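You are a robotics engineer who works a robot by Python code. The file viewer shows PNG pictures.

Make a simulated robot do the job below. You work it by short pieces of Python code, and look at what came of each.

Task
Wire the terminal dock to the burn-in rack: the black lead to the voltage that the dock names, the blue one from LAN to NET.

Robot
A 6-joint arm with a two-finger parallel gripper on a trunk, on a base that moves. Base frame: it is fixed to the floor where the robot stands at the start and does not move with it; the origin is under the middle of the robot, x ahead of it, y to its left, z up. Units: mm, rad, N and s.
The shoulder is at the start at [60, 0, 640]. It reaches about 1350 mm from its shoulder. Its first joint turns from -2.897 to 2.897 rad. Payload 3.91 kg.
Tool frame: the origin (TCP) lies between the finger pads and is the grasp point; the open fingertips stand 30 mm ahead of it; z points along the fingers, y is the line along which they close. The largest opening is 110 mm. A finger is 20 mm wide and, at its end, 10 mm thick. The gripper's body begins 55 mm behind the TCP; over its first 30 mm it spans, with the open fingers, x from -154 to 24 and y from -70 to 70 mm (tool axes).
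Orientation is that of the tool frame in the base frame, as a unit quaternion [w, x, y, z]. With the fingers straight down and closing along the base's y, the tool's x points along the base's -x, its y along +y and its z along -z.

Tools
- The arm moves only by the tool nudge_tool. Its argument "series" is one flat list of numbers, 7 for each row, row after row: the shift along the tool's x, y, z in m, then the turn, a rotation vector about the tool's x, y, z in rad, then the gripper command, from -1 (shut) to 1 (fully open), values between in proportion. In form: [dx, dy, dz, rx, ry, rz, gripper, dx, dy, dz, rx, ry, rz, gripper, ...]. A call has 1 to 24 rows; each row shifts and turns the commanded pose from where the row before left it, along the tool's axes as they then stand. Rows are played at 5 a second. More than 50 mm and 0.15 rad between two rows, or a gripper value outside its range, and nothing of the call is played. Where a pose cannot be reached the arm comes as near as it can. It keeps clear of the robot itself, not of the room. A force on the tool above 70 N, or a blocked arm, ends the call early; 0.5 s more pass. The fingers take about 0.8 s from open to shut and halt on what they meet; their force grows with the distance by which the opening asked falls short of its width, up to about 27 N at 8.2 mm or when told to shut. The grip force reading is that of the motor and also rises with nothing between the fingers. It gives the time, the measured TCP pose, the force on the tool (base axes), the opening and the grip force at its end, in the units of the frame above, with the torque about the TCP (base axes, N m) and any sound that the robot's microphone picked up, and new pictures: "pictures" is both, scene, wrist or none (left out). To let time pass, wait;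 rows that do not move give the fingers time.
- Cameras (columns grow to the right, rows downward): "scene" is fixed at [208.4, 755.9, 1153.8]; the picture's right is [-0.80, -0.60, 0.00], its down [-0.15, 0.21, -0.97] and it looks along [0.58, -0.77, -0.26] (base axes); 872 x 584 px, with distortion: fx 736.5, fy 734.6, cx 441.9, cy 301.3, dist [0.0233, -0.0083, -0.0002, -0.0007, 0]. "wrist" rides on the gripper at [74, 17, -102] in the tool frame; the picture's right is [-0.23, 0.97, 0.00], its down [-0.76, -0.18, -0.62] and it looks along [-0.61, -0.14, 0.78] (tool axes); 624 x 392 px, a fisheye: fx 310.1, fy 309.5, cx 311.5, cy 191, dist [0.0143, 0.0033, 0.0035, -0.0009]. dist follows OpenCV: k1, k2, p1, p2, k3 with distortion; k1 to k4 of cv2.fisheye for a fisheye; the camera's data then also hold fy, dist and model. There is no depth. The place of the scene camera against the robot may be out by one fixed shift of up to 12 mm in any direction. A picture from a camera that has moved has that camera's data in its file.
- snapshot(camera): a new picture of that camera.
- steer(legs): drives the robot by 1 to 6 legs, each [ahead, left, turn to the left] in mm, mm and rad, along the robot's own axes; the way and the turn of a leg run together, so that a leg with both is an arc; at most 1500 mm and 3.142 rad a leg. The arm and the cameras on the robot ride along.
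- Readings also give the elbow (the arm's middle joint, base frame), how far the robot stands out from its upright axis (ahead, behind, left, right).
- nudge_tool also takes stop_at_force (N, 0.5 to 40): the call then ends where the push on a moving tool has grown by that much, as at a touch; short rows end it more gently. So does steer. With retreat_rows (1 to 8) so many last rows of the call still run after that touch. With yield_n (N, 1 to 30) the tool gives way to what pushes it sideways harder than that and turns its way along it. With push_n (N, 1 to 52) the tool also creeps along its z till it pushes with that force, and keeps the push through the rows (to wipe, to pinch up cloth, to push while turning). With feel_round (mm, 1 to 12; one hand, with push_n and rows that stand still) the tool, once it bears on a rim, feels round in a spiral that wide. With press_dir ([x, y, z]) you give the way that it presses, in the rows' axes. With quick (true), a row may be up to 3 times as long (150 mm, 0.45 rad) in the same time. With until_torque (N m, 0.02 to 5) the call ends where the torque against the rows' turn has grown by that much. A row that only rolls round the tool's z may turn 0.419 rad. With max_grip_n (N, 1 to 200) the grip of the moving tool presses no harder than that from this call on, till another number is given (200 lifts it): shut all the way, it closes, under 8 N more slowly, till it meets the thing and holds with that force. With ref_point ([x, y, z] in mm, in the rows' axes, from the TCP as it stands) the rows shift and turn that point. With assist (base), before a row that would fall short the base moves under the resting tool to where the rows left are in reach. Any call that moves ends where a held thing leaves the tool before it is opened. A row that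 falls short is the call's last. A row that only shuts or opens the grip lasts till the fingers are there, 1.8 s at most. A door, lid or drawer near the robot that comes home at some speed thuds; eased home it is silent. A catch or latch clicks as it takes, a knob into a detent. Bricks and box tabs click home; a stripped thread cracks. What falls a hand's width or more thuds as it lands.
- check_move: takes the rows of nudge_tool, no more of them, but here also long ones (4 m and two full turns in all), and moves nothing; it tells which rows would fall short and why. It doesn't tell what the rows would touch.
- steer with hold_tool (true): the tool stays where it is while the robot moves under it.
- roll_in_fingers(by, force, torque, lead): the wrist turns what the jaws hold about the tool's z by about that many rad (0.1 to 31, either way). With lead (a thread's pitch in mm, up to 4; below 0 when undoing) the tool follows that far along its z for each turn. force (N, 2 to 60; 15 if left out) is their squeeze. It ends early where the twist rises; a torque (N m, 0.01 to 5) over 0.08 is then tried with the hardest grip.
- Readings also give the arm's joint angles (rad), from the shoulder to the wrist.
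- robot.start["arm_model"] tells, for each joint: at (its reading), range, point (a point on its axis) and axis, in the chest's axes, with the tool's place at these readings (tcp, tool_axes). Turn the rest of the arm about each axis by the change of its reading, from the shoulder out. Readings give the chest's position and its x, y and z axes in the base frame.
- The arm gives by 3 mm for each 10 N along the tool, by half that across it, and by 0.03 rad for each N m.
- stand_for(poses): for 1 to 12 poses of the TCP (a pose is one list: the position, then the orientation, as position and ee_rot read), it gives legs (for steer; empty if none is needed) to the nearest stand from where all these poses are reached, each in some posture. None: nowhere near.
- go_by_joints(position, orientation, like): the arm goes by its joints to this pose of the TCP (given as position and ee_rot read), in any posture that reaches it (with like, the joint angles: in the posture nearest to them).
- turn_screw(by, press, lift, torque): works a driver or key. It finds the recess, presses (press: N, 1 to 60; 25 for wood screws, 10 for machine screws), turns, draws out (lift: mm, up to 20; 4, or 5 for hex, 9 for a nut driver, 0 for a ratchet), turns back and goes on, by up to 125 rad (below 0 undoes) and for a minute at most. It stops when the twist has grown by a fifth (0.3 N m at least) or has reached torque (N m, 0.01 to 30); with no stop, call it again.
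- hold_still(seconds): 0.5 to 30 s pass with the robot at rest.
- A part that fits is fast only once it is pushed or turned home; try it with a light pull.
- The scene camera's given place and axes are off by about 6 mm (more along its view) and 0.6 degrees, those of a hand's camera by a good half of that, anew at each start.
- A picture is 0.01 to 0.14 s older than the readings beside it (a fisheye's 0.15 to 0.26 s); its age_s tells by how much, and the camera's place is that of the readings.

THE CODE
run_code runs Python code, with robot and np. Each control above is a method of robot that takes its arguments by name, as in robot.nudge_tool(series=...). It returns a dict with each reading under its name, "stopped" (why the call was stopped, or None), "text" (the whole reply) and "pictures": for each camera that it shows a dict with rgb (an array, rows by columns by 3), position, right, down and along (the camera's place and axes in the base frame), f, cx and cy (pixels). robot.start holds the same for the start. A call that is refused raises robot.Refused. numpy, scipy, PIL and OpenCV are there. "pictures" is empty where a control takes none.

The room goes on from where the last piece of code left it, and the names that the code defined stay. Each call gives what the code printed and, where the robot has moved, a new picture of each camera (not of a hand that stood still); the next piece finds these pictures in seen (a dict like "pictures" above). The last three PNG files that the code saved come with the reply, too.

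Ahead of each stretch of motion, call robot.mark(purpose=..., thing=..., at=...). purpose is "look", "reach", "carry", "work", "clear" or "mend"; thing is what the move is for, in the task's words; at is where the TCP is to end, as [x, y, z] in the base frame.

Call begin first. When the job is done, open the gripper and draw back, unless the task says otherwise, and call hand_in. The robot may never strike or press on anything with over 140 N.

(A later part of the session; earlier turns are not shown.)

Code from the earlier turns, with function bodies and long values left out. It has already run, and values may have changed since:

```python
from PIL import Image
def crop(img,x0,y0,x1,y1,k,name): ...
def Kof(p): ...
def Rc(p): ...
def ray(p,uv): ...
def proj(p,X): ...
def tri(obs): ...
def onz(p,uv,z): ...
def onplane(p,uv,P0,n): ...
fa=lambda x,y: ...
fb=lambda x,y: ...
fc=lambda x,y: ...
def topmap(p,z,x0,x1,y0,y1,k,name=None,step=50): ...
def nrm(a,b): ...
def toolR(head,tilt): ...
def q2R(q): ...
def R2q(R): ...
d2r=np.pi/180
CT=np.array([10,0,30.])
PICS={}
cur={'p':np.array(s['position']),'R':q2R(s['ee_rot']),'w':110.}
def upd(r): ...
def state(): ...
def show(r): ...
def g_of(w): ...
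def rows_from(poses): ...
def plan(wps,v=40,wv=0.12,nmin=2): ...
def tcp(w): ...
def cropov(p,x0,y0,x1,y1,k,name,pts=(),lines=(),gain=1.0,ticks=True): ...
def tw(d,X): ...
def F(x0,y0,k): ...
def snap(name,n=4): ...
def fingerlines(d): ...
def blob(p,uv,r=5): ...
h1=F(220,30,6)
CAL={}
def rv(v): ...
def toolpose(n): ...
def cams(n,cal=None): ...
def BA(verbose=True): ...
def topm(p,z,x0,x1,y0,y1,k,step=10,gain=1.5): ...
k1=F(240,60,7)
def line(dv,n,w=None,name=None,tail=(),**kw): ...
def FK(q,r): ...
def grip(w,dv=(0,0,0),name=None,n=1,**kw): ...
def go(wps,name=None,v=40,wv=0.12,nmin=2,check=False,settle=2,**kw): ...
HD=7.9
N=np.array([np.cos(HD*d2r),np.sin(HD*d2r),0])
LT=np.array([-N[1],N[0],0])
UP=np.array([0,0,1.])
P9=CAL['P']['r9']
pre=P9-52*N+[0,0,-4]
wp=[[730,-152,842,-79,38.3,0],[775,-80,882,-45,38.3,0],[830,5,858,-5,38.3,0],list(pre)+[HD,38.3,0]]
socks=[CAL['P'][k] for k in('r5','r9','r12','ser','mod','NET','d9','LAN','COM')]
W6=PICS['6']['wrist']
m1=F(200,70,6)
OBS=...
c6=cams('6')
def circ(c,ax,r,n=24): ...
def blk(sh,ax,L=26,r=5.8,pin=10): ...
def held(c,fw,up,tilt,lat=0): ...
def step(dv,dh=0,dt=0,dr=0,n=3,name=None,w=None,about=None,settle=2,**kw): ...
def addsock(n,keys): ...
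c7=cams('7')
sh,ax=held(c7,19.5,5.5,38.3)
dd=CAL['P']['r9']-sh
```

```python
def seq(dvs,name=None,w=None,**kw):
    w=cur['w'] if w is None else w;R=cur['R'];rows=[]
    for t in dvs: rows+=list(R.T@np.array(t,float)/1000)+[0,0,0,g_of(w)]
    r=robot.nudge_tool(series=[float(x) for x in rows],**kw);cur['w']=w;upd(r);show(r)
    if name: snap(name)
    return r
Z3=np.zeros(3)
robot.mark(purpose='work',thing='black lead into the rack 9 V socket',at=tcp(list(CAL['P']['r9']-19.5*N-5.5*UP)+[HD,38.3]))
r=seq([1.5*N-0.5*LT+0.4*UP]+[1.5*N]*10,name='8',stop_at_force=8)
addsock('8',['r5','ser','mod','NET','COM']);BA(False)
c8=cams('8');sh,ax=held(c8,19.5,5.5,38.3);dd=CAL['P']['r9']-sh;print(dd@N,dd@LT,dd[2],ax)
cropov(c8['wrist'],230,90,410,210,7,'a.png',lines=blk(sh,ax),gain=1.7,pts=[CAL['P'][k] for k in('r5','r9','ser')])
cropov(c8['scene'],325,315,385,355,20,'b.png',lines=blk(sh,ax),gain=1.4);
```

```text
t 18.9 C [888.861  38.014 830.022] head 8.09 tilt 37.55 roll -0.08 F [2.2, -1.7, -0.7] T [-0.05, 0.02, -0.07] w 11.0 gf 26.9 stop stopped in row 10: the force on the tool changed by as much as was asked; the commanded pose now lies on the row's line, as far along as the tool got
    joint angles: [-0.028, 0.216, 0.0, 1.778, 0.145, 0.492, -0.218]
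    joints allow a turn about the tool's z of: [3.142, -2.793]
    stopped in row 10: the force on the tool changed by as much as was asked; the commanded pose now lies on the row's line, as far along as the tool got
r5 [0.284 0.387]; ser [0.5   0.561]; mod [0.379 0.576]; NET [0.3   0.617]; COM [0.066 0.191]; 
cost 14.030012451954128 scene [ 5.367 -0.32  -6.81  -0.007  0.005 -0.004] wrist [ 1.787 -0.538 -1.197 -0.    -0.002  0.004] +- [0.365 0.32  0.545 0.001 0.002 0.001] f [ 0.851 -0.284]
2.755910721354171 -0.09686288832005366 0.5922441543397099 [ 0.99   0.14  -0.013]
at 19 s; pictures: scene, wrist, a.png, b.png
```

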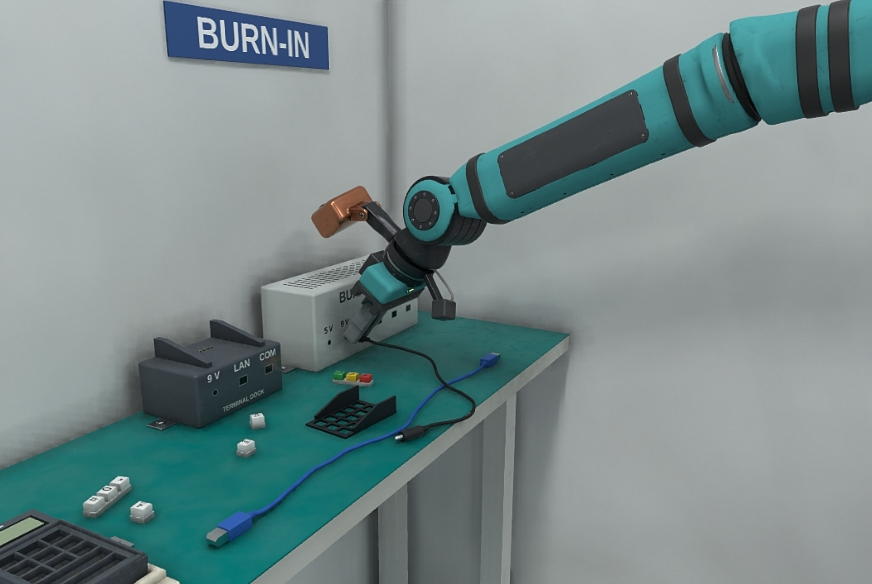

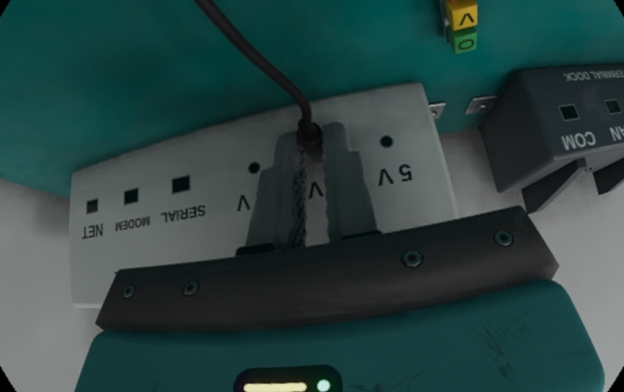

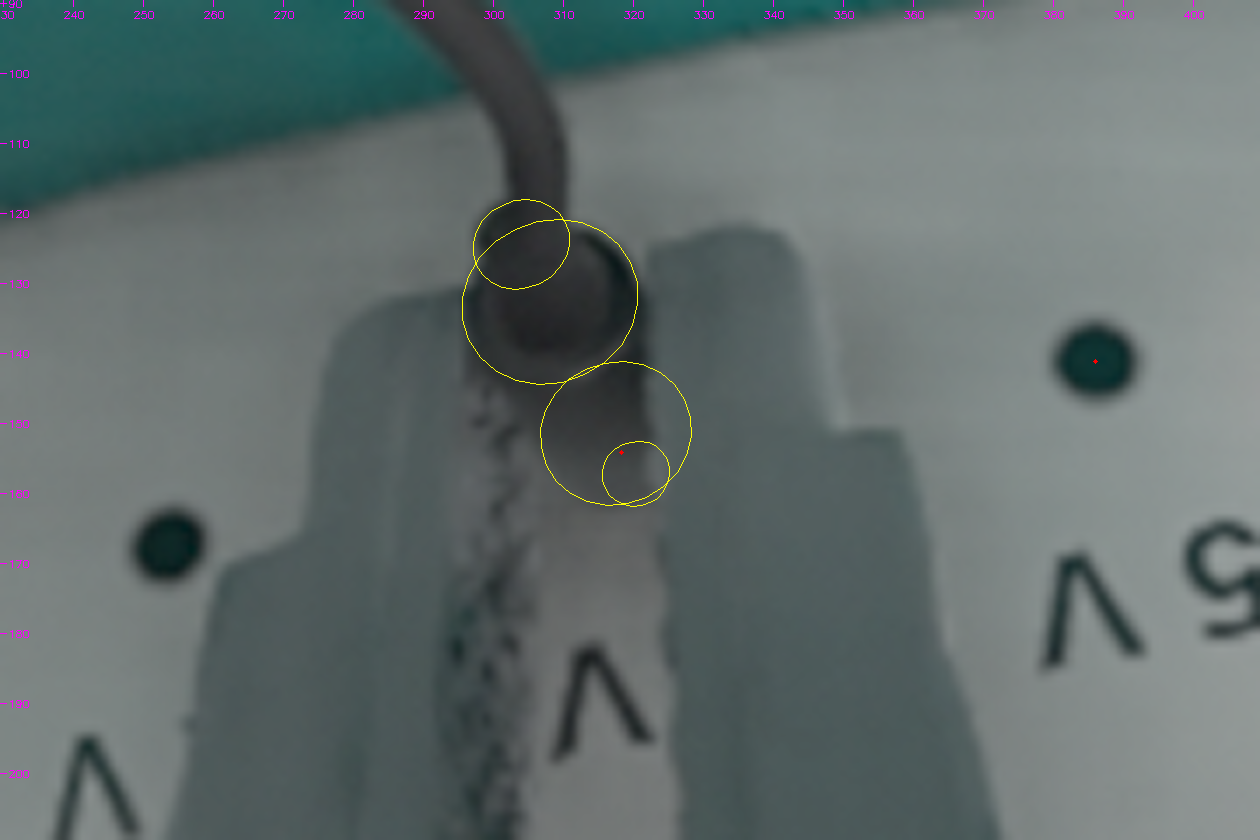

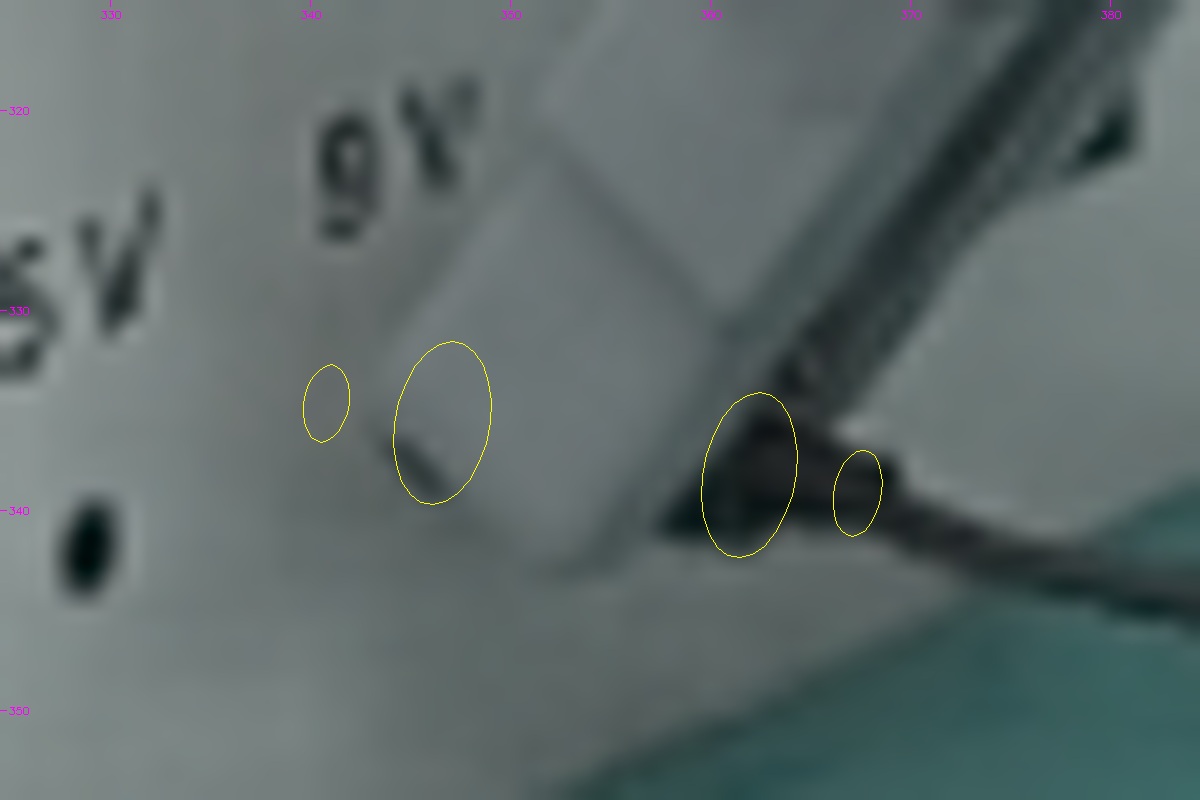

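```python
def gap(n,key,keys,fw,up,tilt):
    addsock(n,keys);BA(False)
    c=cams(n);sh,ax=held(c,fw,up,tilt);dd=CAL['P'][key]-sh;print('gap %.2f lat %.2f up %.2f'%(dd@N,dd@LT,dd[2]),ax);return c,sh,ax
r=seq([1.2*N]*5+[Z3]*3,name='9',stop_at_force=24)
c,sh,ax=gap('9','r9',['r5','ser','mod','NET','COM'],19.5,5.5,38.3)
cropov(c['wrist'],230,90,410,210,7,'a.png',lines=blk(sh,ax),gain=1.7,pts=[CAL['P'][k] for k in('r5','r9','ser')]);
```

```text
t 20.7 C [891.283  37.171 828.698] head 7.91 tilt 37.42 roll 0.11 F [-8.6, -5.1, -2.3] T [-0.12, 0.27, -0.08] w 11.0 gf 27.4 stop None
    mean force: [-8.75, -4.12, -2.08]
    joint angles: [-0.028, 0.223, 0.0, 1.77, 0.14, 0.499, -0.209]
    joints allow a turn about the tool's z of: [3.142, -2.793]
r5 [-1.027 -0.897]; ser [-0.846 -0.559]; mod [-0.781 -0.457]; NET [-0.623 -0.399]; COM [-0.407 -0.955]; 
cost 15.228347193775738 scene [ 5.396 -0.398 -6.781 -0.007  0.006 -0.004] wrist [ 1.709 -0.514 -1.105  0.    -0.002  0.004] +- [0.36  0.318 0.539 0.001 0.001 0.001] f [ 0.839 -0.277]
gap 0.23 lat -0.07 up 0.53 [ 0.99   0.137 -0.015]
at 21 s; pictures: scene, wrist, a.png
```

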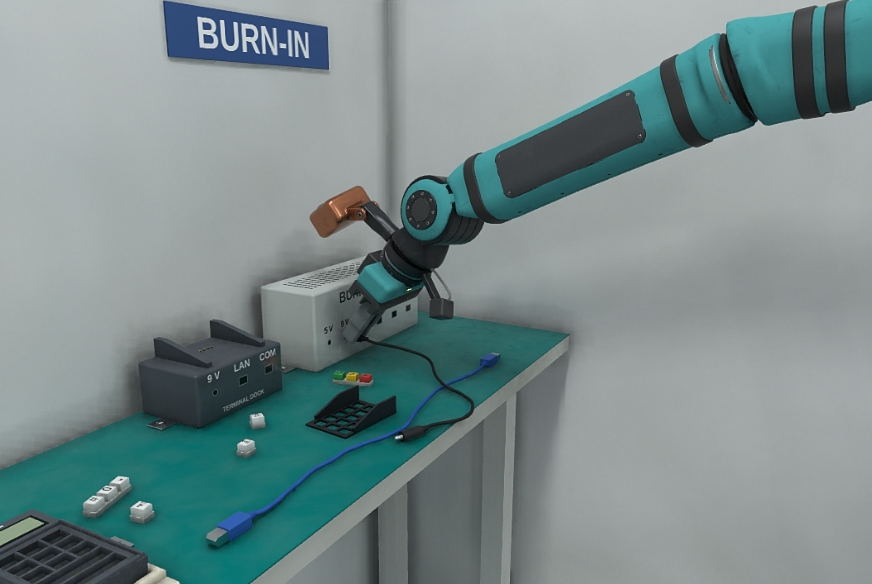

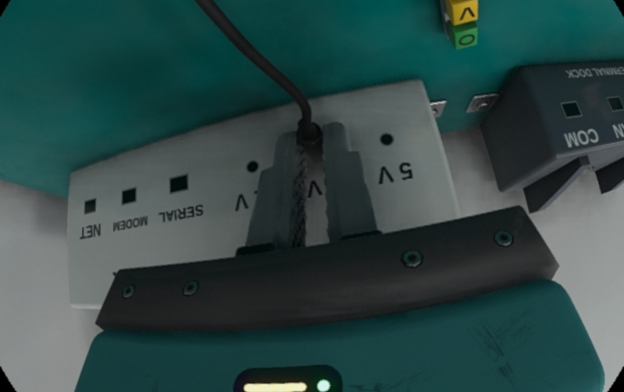

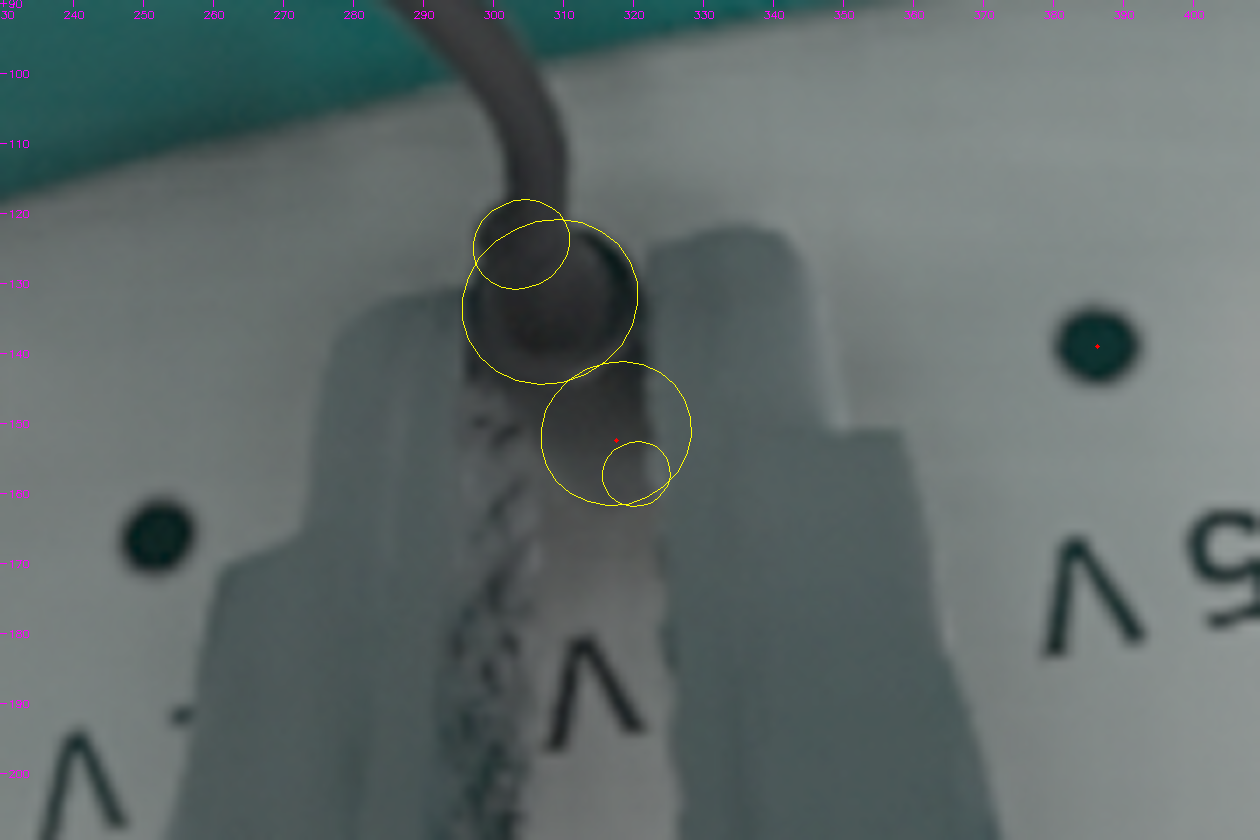

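```python
r=seq([1.0*N-0.15*LT-0.1*UP]*3+[Z3]*3,name='10',stop_at_force=18)
c,sh,ax=gap('10','r9',['r5','ser','mod','NET','COM'],19.5,5.5,38.3)
cropov(c['wrist'],230,90,410,210,7,'a.png',lines=blk(sh,ax),gain=1.7,pts=[CAL['P'][k] for k in('r5','r9','ser')]);
```

```text
t 22.1 C [893.57   38.364 829.659] head 7.91 tilt 37.21 roll 0.12 F [-14.2, -3.3, -4.0] T [-0.05, 0.39, -0.05] w 11.0 gf 26.9 stop None
    mean force: [-12.23, -3.5, -3.45]
    joint angles: [-0.028, 0.227, 0.0, 1.765, 0.143, 0.504, -0.213]
    joints allow a turn about the tool's z of: [3.142, -2.793]
    heard: snap
r5 [-0.423  0.973]; ser [0.393 0.871]; mod [0.489 0.81 ]; NET [0.46  0.817]; COM [-0.886  0.712]; 
cost 16.882478918147687 scene [ 5.244 -0.152 -6.849 -0.007  0.005 -0.004] wrist [ 1.765 -0.521 -1.098  0.    -0.002  0.004] +- [0.357 0.318 0.535 0.001 0.001 0.001] f [ 0.844 -0.273]
gap -1.56 lat -0.06 up 0.53 [ 0.99   0.138 -0.018]
at 22 s; pictures: scene, wrist, a.png
```

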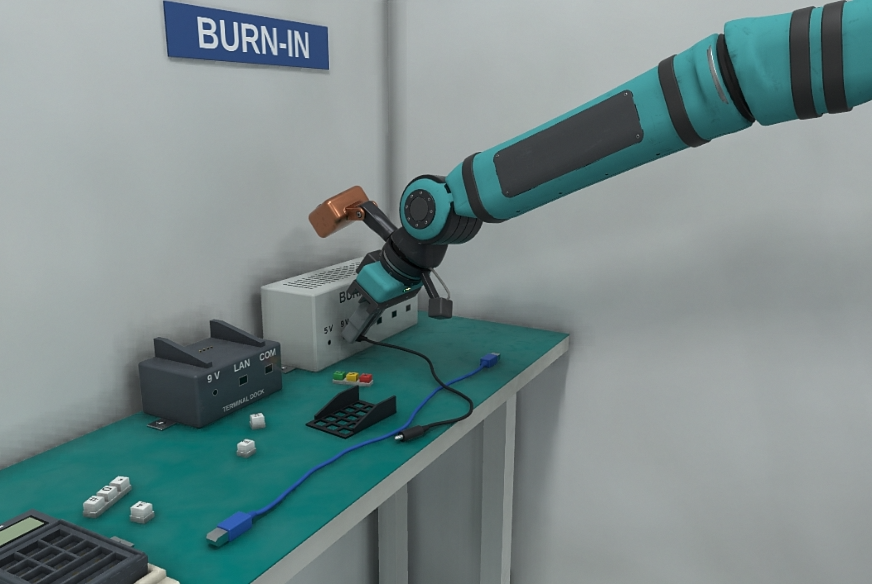

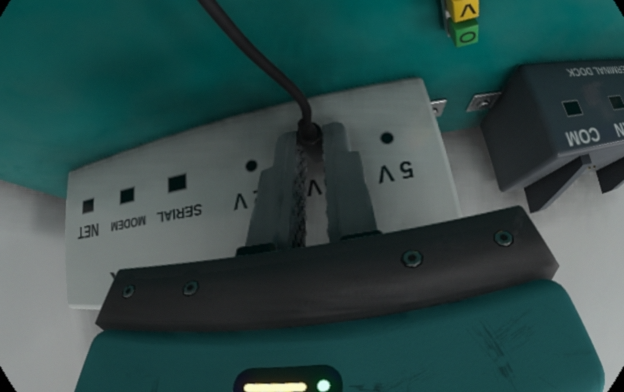

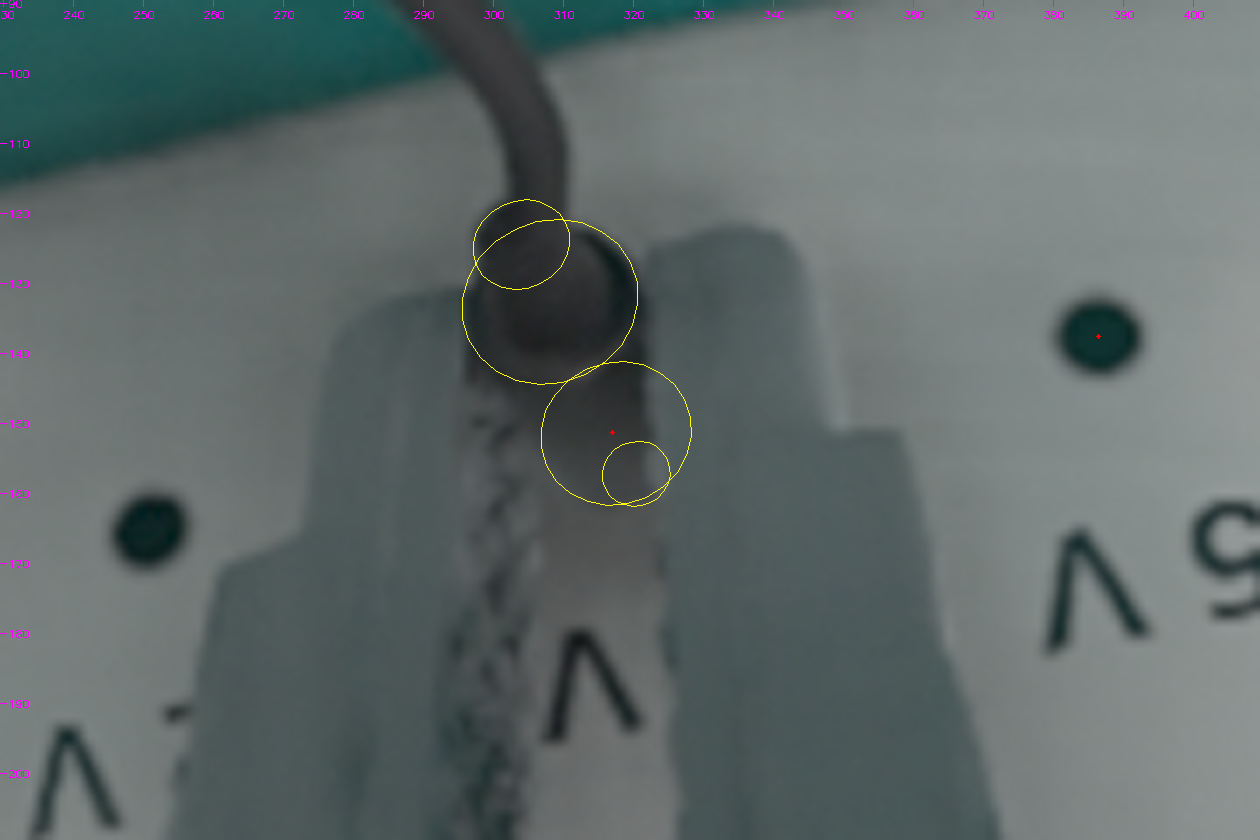

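```python
r=seq([-1.65*N]*3+[Z3]*4,name='11')
c,sh,ax=gap('11','r9',['r5','r12','ser','mod','NET','COM'],19.5,5.5,38.3)
ZT=800.3
cropov(c['scene'],290,320,510,460,6,'a.png',gain=1.3)
cropov(c['scene'],375,410,445,455,18,'b.png',gain=1.5)
Image.fromarray(topm(c['scene'],ZT+4,620,920,-120,340,3,50,1.3)).save('c.png')
```

```text
t 23.6 C [893.76   38.296 829.33 ] head 7.91 tilt 38.15 roll 0.06 F [2.1, -0.8, 1.1] T [-0.01, -0.07, -0.02] w 11.0 gf 26.9 stop None
    mean force: [1.15, -1.48, 0.98]
    joint angles: [-0.028, 0.222, 0.0, 1.775, 0.154, 0.483, -0.223]
    joints allow a turn about the tool's z of: [3.142, -2.793]
r5 [ 0.495 -0.921]; r12 [ 0.71  -0.797]; ser [ 0.705 -0.716]; mod [ 0.642 -0.592]; NET [ 0.513 -0.447]; COM [-0.056 -0.872]; 
cost 18.084726303491994 scene [ 5.056 -0.051 -6.848 -0.007  0.005 -0.004] wrist [ 1.757 -0.543 -1.137 -0.    -0.002  0.004] +- [0.354 0.315 0.532 0.001 0.001 0.001] f [ 0.847 -0.276]
gap -1.57 lat -0.06 up 0.61 [ 0.99   0.139 -0.004]
at 24 s; pictures: scene, wrist, a.png, b.png, c.png
```

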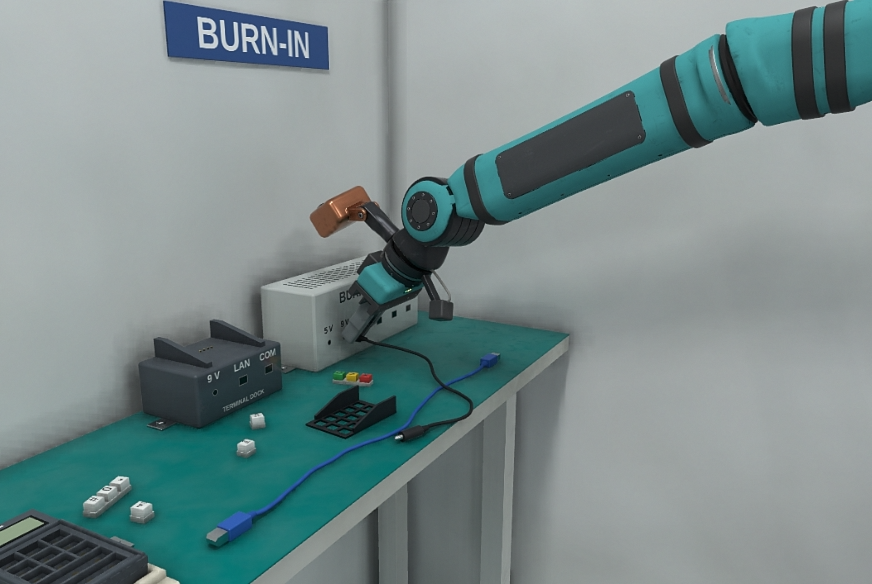

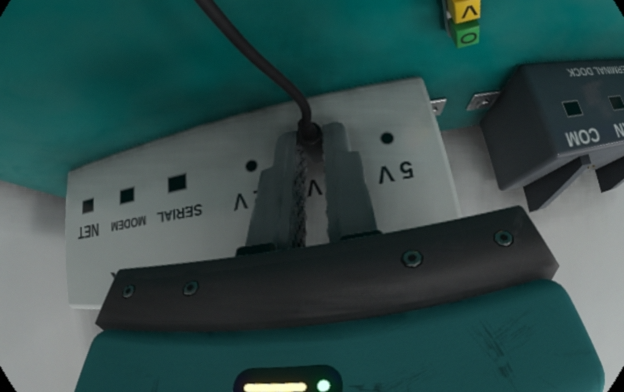

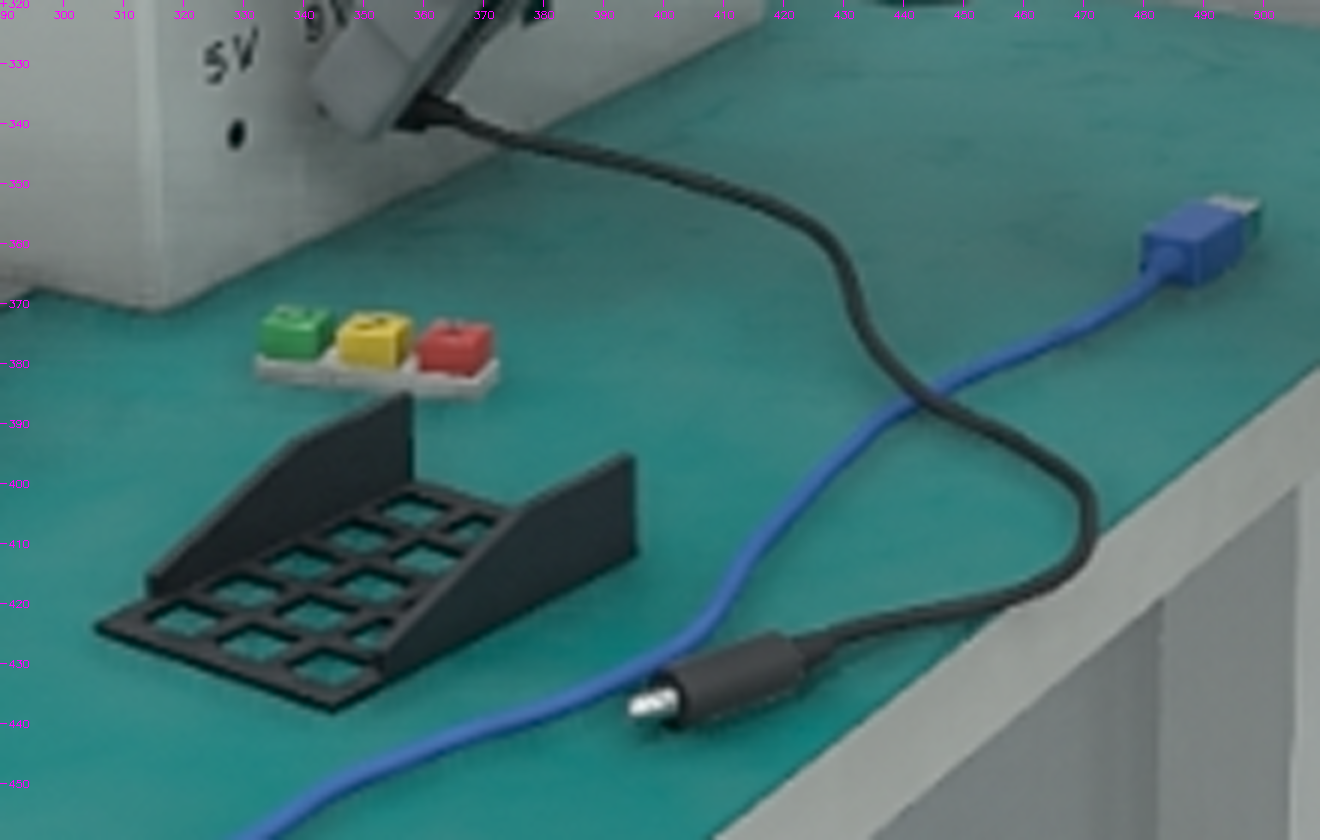

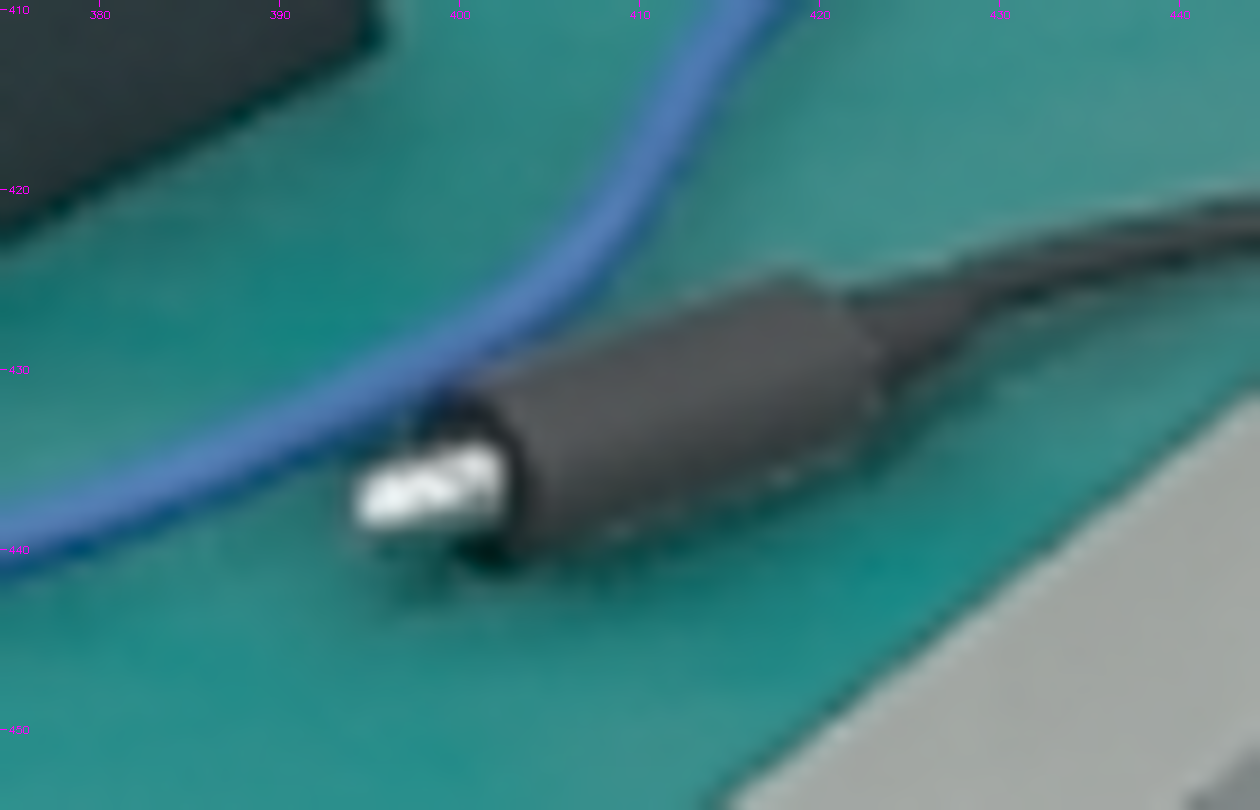

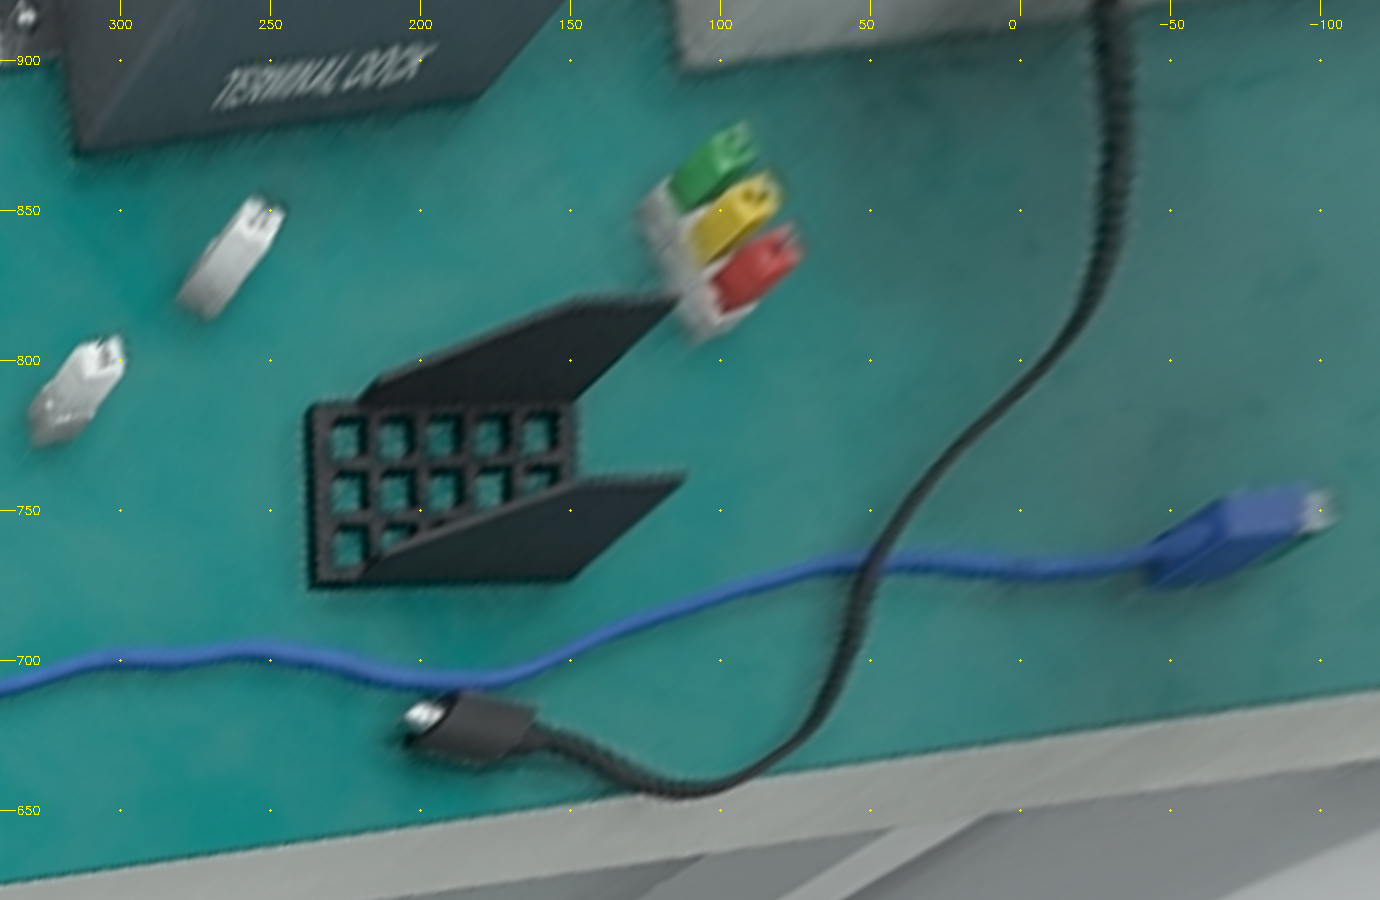

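```python
q1=F(375,410,18)
a=onz(c['scene'],q1(478,477),ZT+5.8);b=onz(c['scene'],q1(820,350),ZT+5.8);t=onz(c['scene'],q1(368,505),ZT+5.8);print(a,b,t,np.arctan2(*(a-b)[[1,0]])/d2r)
robot.mark(purpose='clear',thing='black lead, plug in the rack',at=tcp([862,34,868,8,38]))
r=grip(28,n=0)
robot.mark(purpose='reach',thing='black lead, free plug',at=tcp([675,174,801,78,38]))
wp=[[866,34.5,862,8,38,28],[760,80,893,42,38,24],[669,155,840,78,38,20]]
go(wp,check=True,v=34)
r=go(wp,'12',v=34)
c=cams('12')
cropov(c['wrist'],220,30,420,200,6,'a.png',lines=fingerlines(c),gain=1.7)
cropov(c['scene'],310,310,400,370,12,'b.png',gain=1.3)
Image.fromarray(np.hstack([topm(c[n],ZT+5.8,650,715,135,225,7) for n in('wrist','scene')])).save('c.png')
```

```text
[678.083 198.84  806.1  ] [673.068 172.462 806.1  ] [680.776 205.743 806.1  ] 79.23528627969016
t 24.4 C [892.26   39.396 829.93 ] head 7.91 tilt 38.15 roll 0.06 F [-0.2, -0.2, -0.6] T [-0.01, 0.0, -0.03] w 27.7 gf 0.0 stop None
    mean force: [1.03, -0.4, 0.72]
    joint angles: [-0.028, 0.222, 0.0, 1.777, 0.152, 0.483, -0.222]
    joints allow a turn about the tool's z of: [3.142, -2.793]
16 every row is in reach
t 27.6 C [668.548 153.629 840.089] head 78.16 tilt 37.92 roll 0.03 F [0.4, -0.5, 0.7] T [-0.02, 0.01, -0.01] w 21.8 gf 0.1 stop None
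    mean force: [-0.4, 0.29, -0.29]
    joint angles: [-0.033, 0.03, 0.0, 1.991, 0.749, 1.072, -1.688]
    joints allow a turn about the tool's z of: [4.712, -1.222]
at 28 s; pictures: scene, wrist, a.png, b.png, c.png
```

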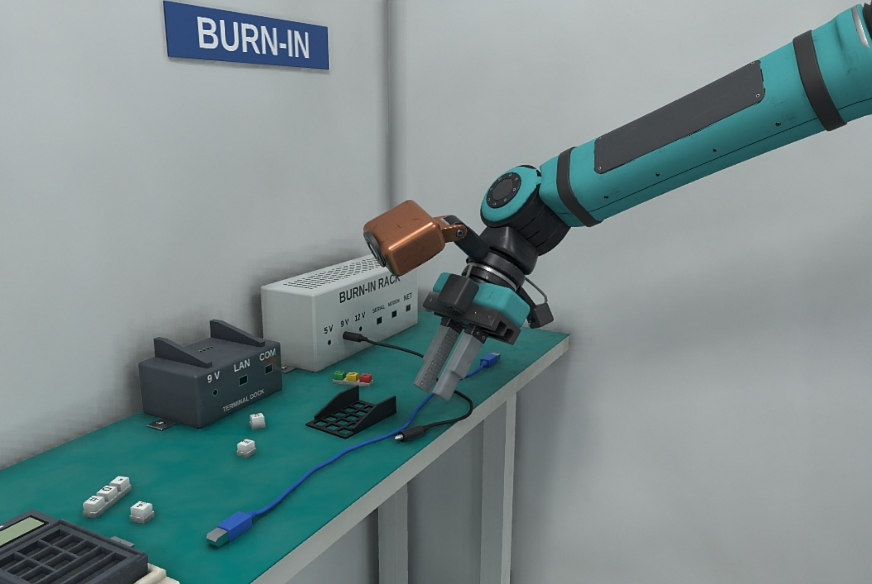

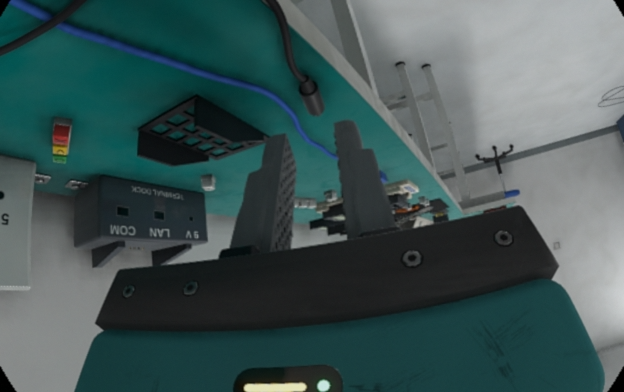

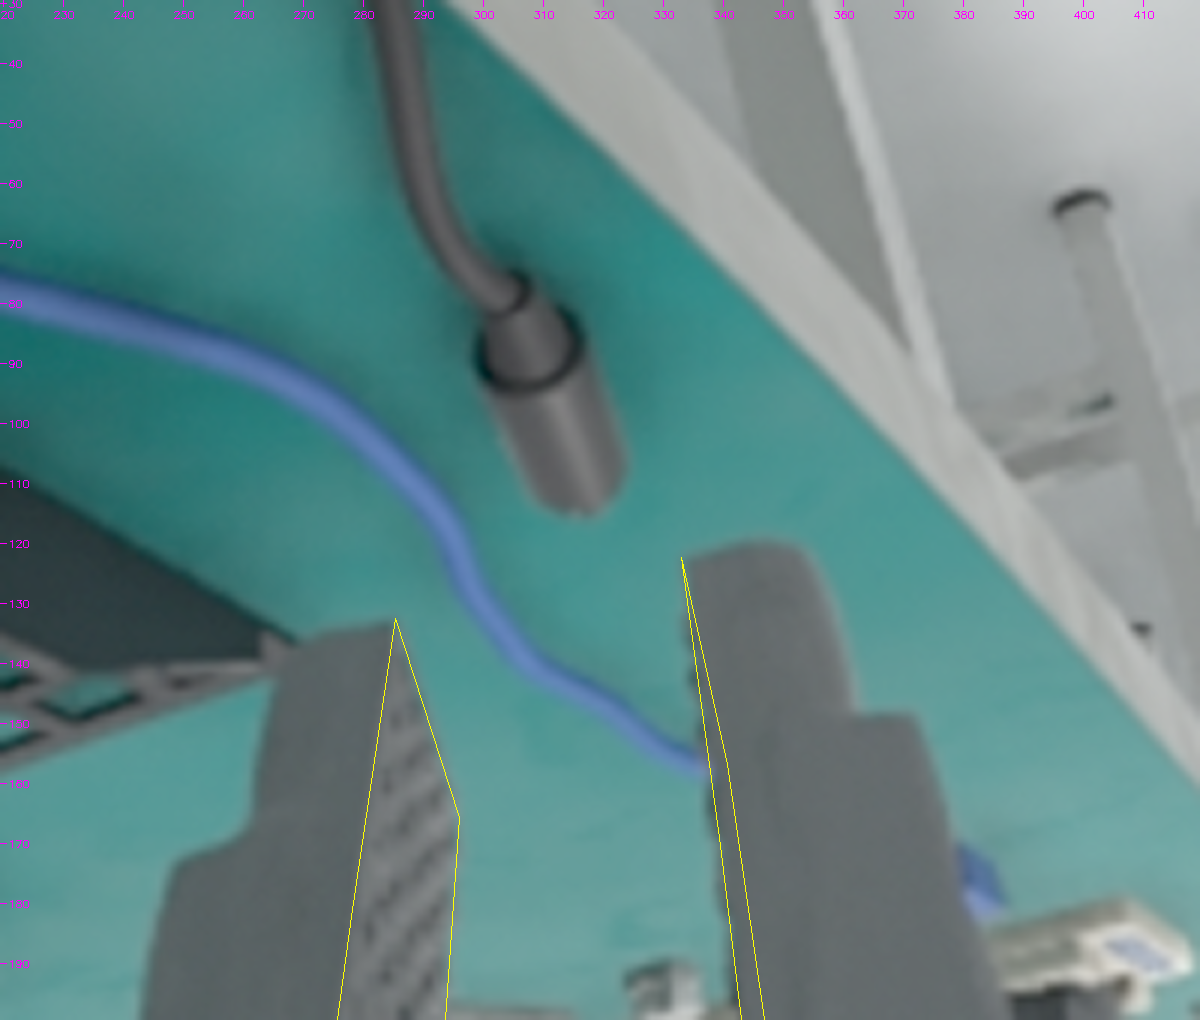

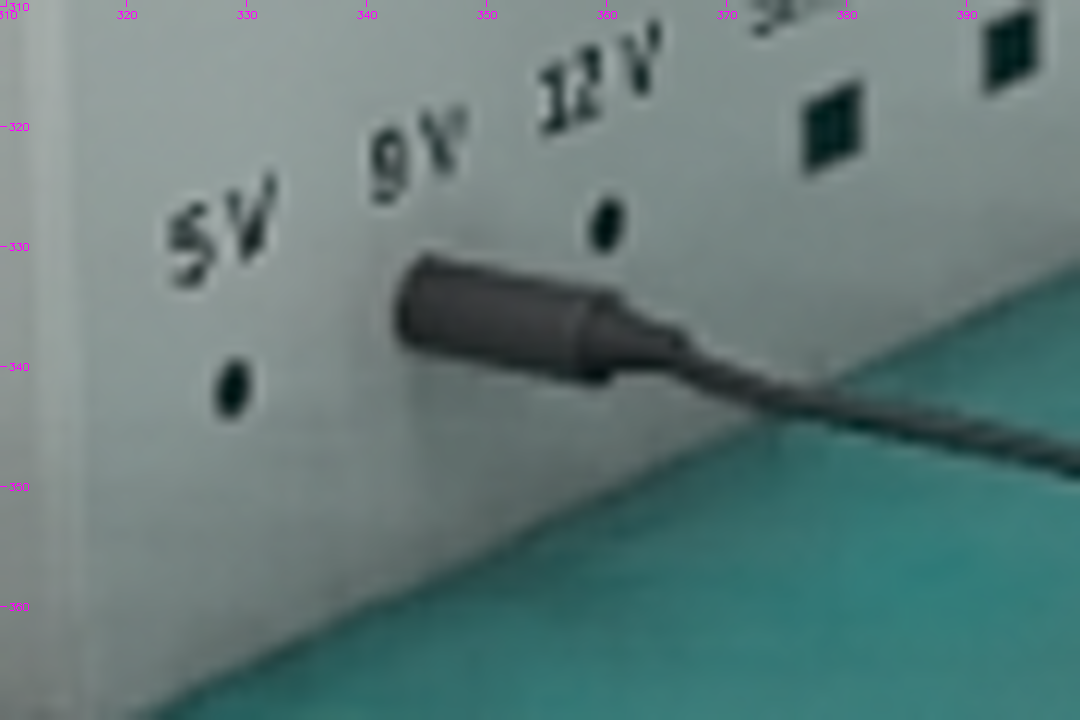

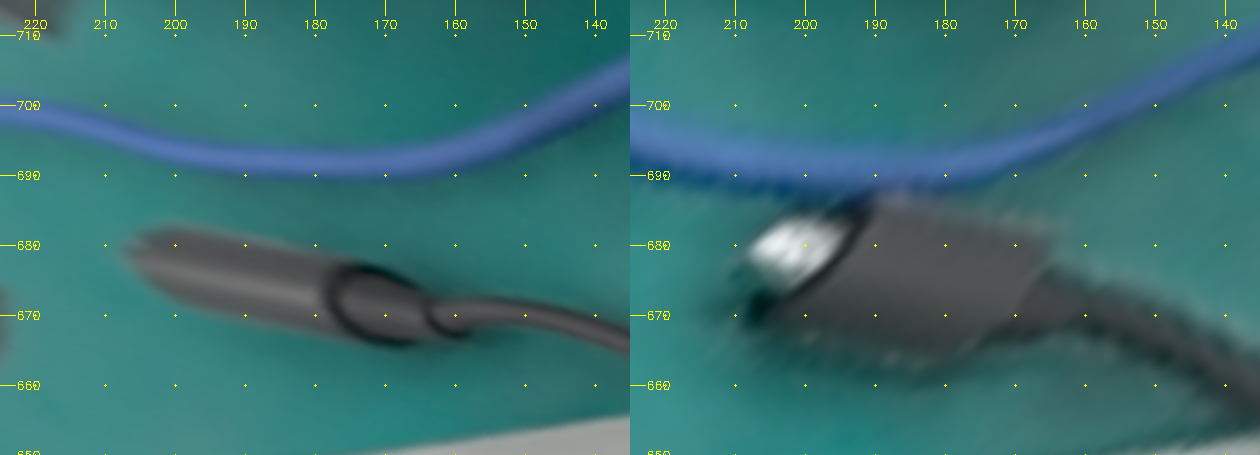

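```python
addsock('12',['d9','LAN','COM']);BA(True)
c=cams('12');ZT=800.2
rear=onz(c['wrist'],h1(529,350),ZT+5.5);rt=onz(c['wrist'],h1(528,397),ZT+11);ft=onz(c['wrist'],h1(578,516),ZT+11)
print(rear,rt,ft,np.arctan2(*(ft-rt)[[1,0]])/d2r,np.linalg.norm(ft-rt))
print('scene',onz(c['scene'],q1(478,477),ZT+5.5),onz(c['scene'],q1(820,350),ZT+5.5))
for uv in((240,362),(330,408),(400,470),(445,530)): print(onz(c['wrist'],h1(*uv),ZT+2.5))
hd=78.5;f=np.array([np.cos(hd*d2r),np.sin(hd*d2r),0]);sh=rear+26*f
cropov(c['wrist'],270,60,350,130,12,'a.png',lines=blk(sh,f,r=5.5),gain=1.7)
cropov(c['scene'],375,410,445,455,15,'b.png',lines=blk(sh,f,r=5.5),gain=1.5)
cropov(c['scene'],325,315,385,355,15,'c.png',lines=blk(CAL['P']['r9'],N,r=5.5),gain=1.5);
```

```text
d9 fail; LAN [ 2.804 -2.14 ]; COM [ 3.186 -2.148]; 
cost 31.434430473530714 scene [ 4.926  1.019 -7.53  -0.009  0.006 -0.005] wrist [ 2.241 -0.122 -2.179  0.002 -0.002  0.004] +- [0.353 0.314 0.524 0.001 0.001 0.001] f [ 0.977 -0.324]
COM [888.305 198.39  835.149] [0.551 0.463 0.532]
LAN [881.647 242.041 835.239] [0.619 0.51  0.564]
NET [ 933.675 -126.938  835.822] [1.044 0.836 0.553]
corner [ 717.364 -268.116  798.537] [0.497 1.867 0.918]
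d9 [875.593 285.748 835.219] [0.778 0.563 0.588]
gc1 [731.155 228.496 800.461] [2.421 2.198 2.069]
gc2 [789.763 230.571 800.177] [2.83  2.322 2.143]
mod [928.182 -85.729 835.702] [1.016 0.675 0.549]
r12 [915.259   4.595 835.655] [0.875 0.372 0.54 ]
r5 [904.805  77.928 835.574] [0.696 0.294 0.515]
r9 [910.03   41.29  835.651] [0.963 0.611 0.553]
red [820.075  98.088 813.311] [1.608 1.07  1.329]
scr [914.544 330.557 802.656] [1.657 0.933 1.187]
ser [922.157 -43.949 835.702] [0.942 0.479 0.544]
yel [836.902 105.675 813.845] [1.637 1.06  1.302]
[672.832 172.268 805.7  ] [673.56  171.813 811.2  ] [678.815 197.898 811.2  ] 78.61010571682992 26.60928275587213
scene [678.027 198.269 805.7  ] [673.04  171.788 805.7  ]
[698.717 161.123 802.7  ]
[695.815 174.3   802.7  ]
[695.877 190.504 802.7  ]
[698.062 206.602 802.7  ]
at 28 s; pictures: a.png, b.png, c.png
```

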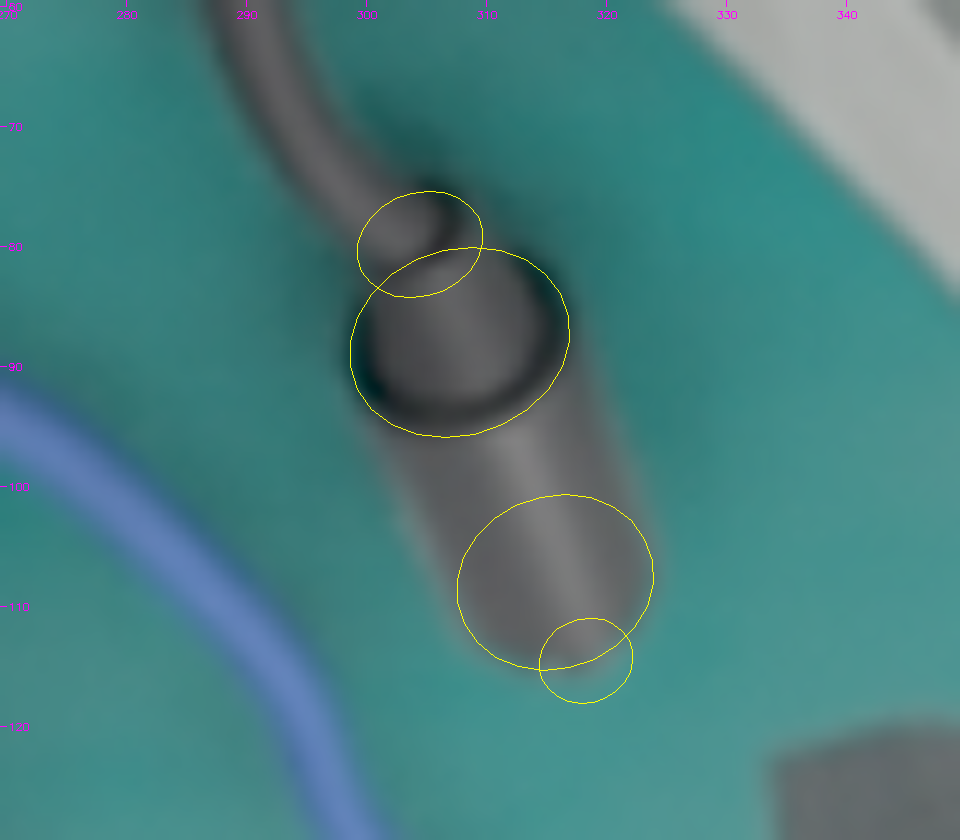

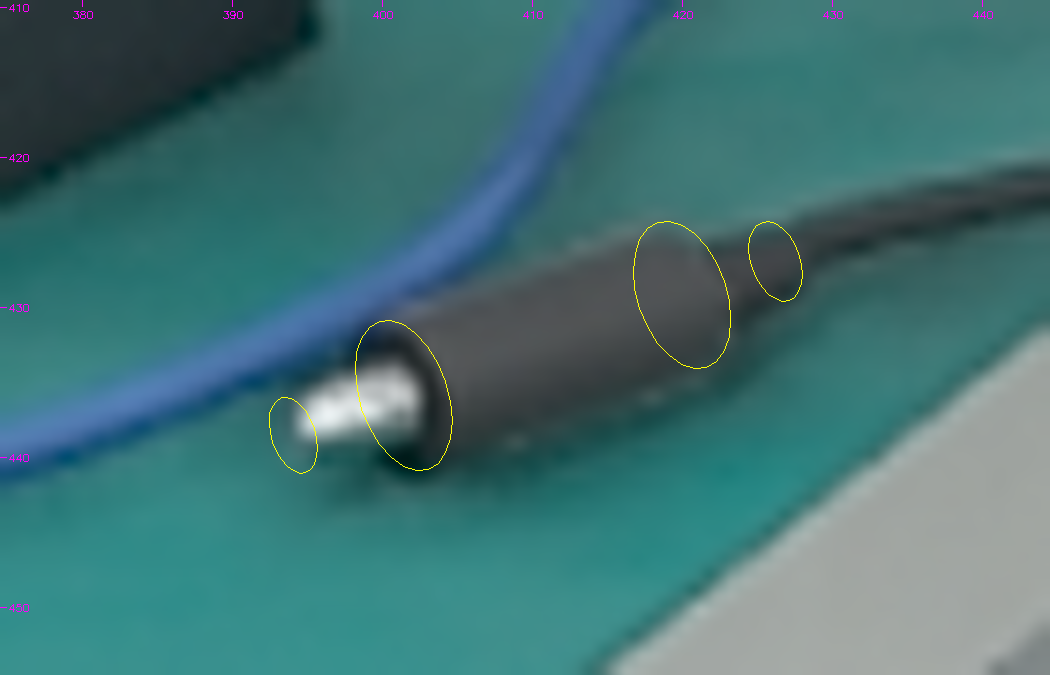

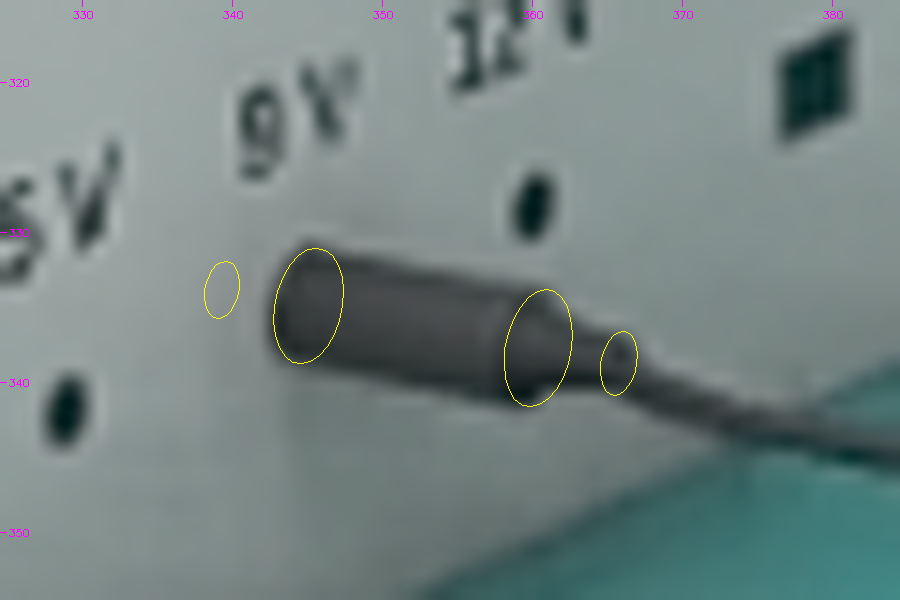

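```python
import inspect
def Cba(n):
    c=cams(n);return tw(c,CT)
off=state()[0]-Cba('12');print('off',off,CAL['v']['12'])
l=np.cross(UP,f);G=sh-20.5*f+0.8*l+off
wp=[[*(G-2*f)[:2],822,78.5,38.2,17],[*G[:2],805,78.5,38.2,17]]
r=go(wp,'13',v=14)
c=cams('13')
cropov(c['wrist'],240,70,380,190,8,'a.png',lines=fingerlines(c)+blk(sh,f,r=5.5),gain=1.8)
cropov(c['scene'],375,395,455,455,14,'b.png',lines=fingerlines(c),gain=1.5);
```

```text
off [-0.425  1.163 -1.041] [ 0.761 -0.731  1.033  0.    -0.001 -0.001]
t 29.3 C [672.703 177.867 805.899] head 78.58 tilt 37.98 roll -0.02 F [-0.3, -0.1, 0.3] T [-0.03, 0.02, -0.02] w 18.6 gf 0.0 stop None
    mean force: [-0.28, -0.09, 0.18]
    joint angles: [-0.075, 0.066, 0.0, 2.018, 0.777, 1.009, -1.712]
    joints allow a turn about the tool's z of: [4.712, -1.222]
at 29 s; pictures: scene, wrist, a.png, b.png
```

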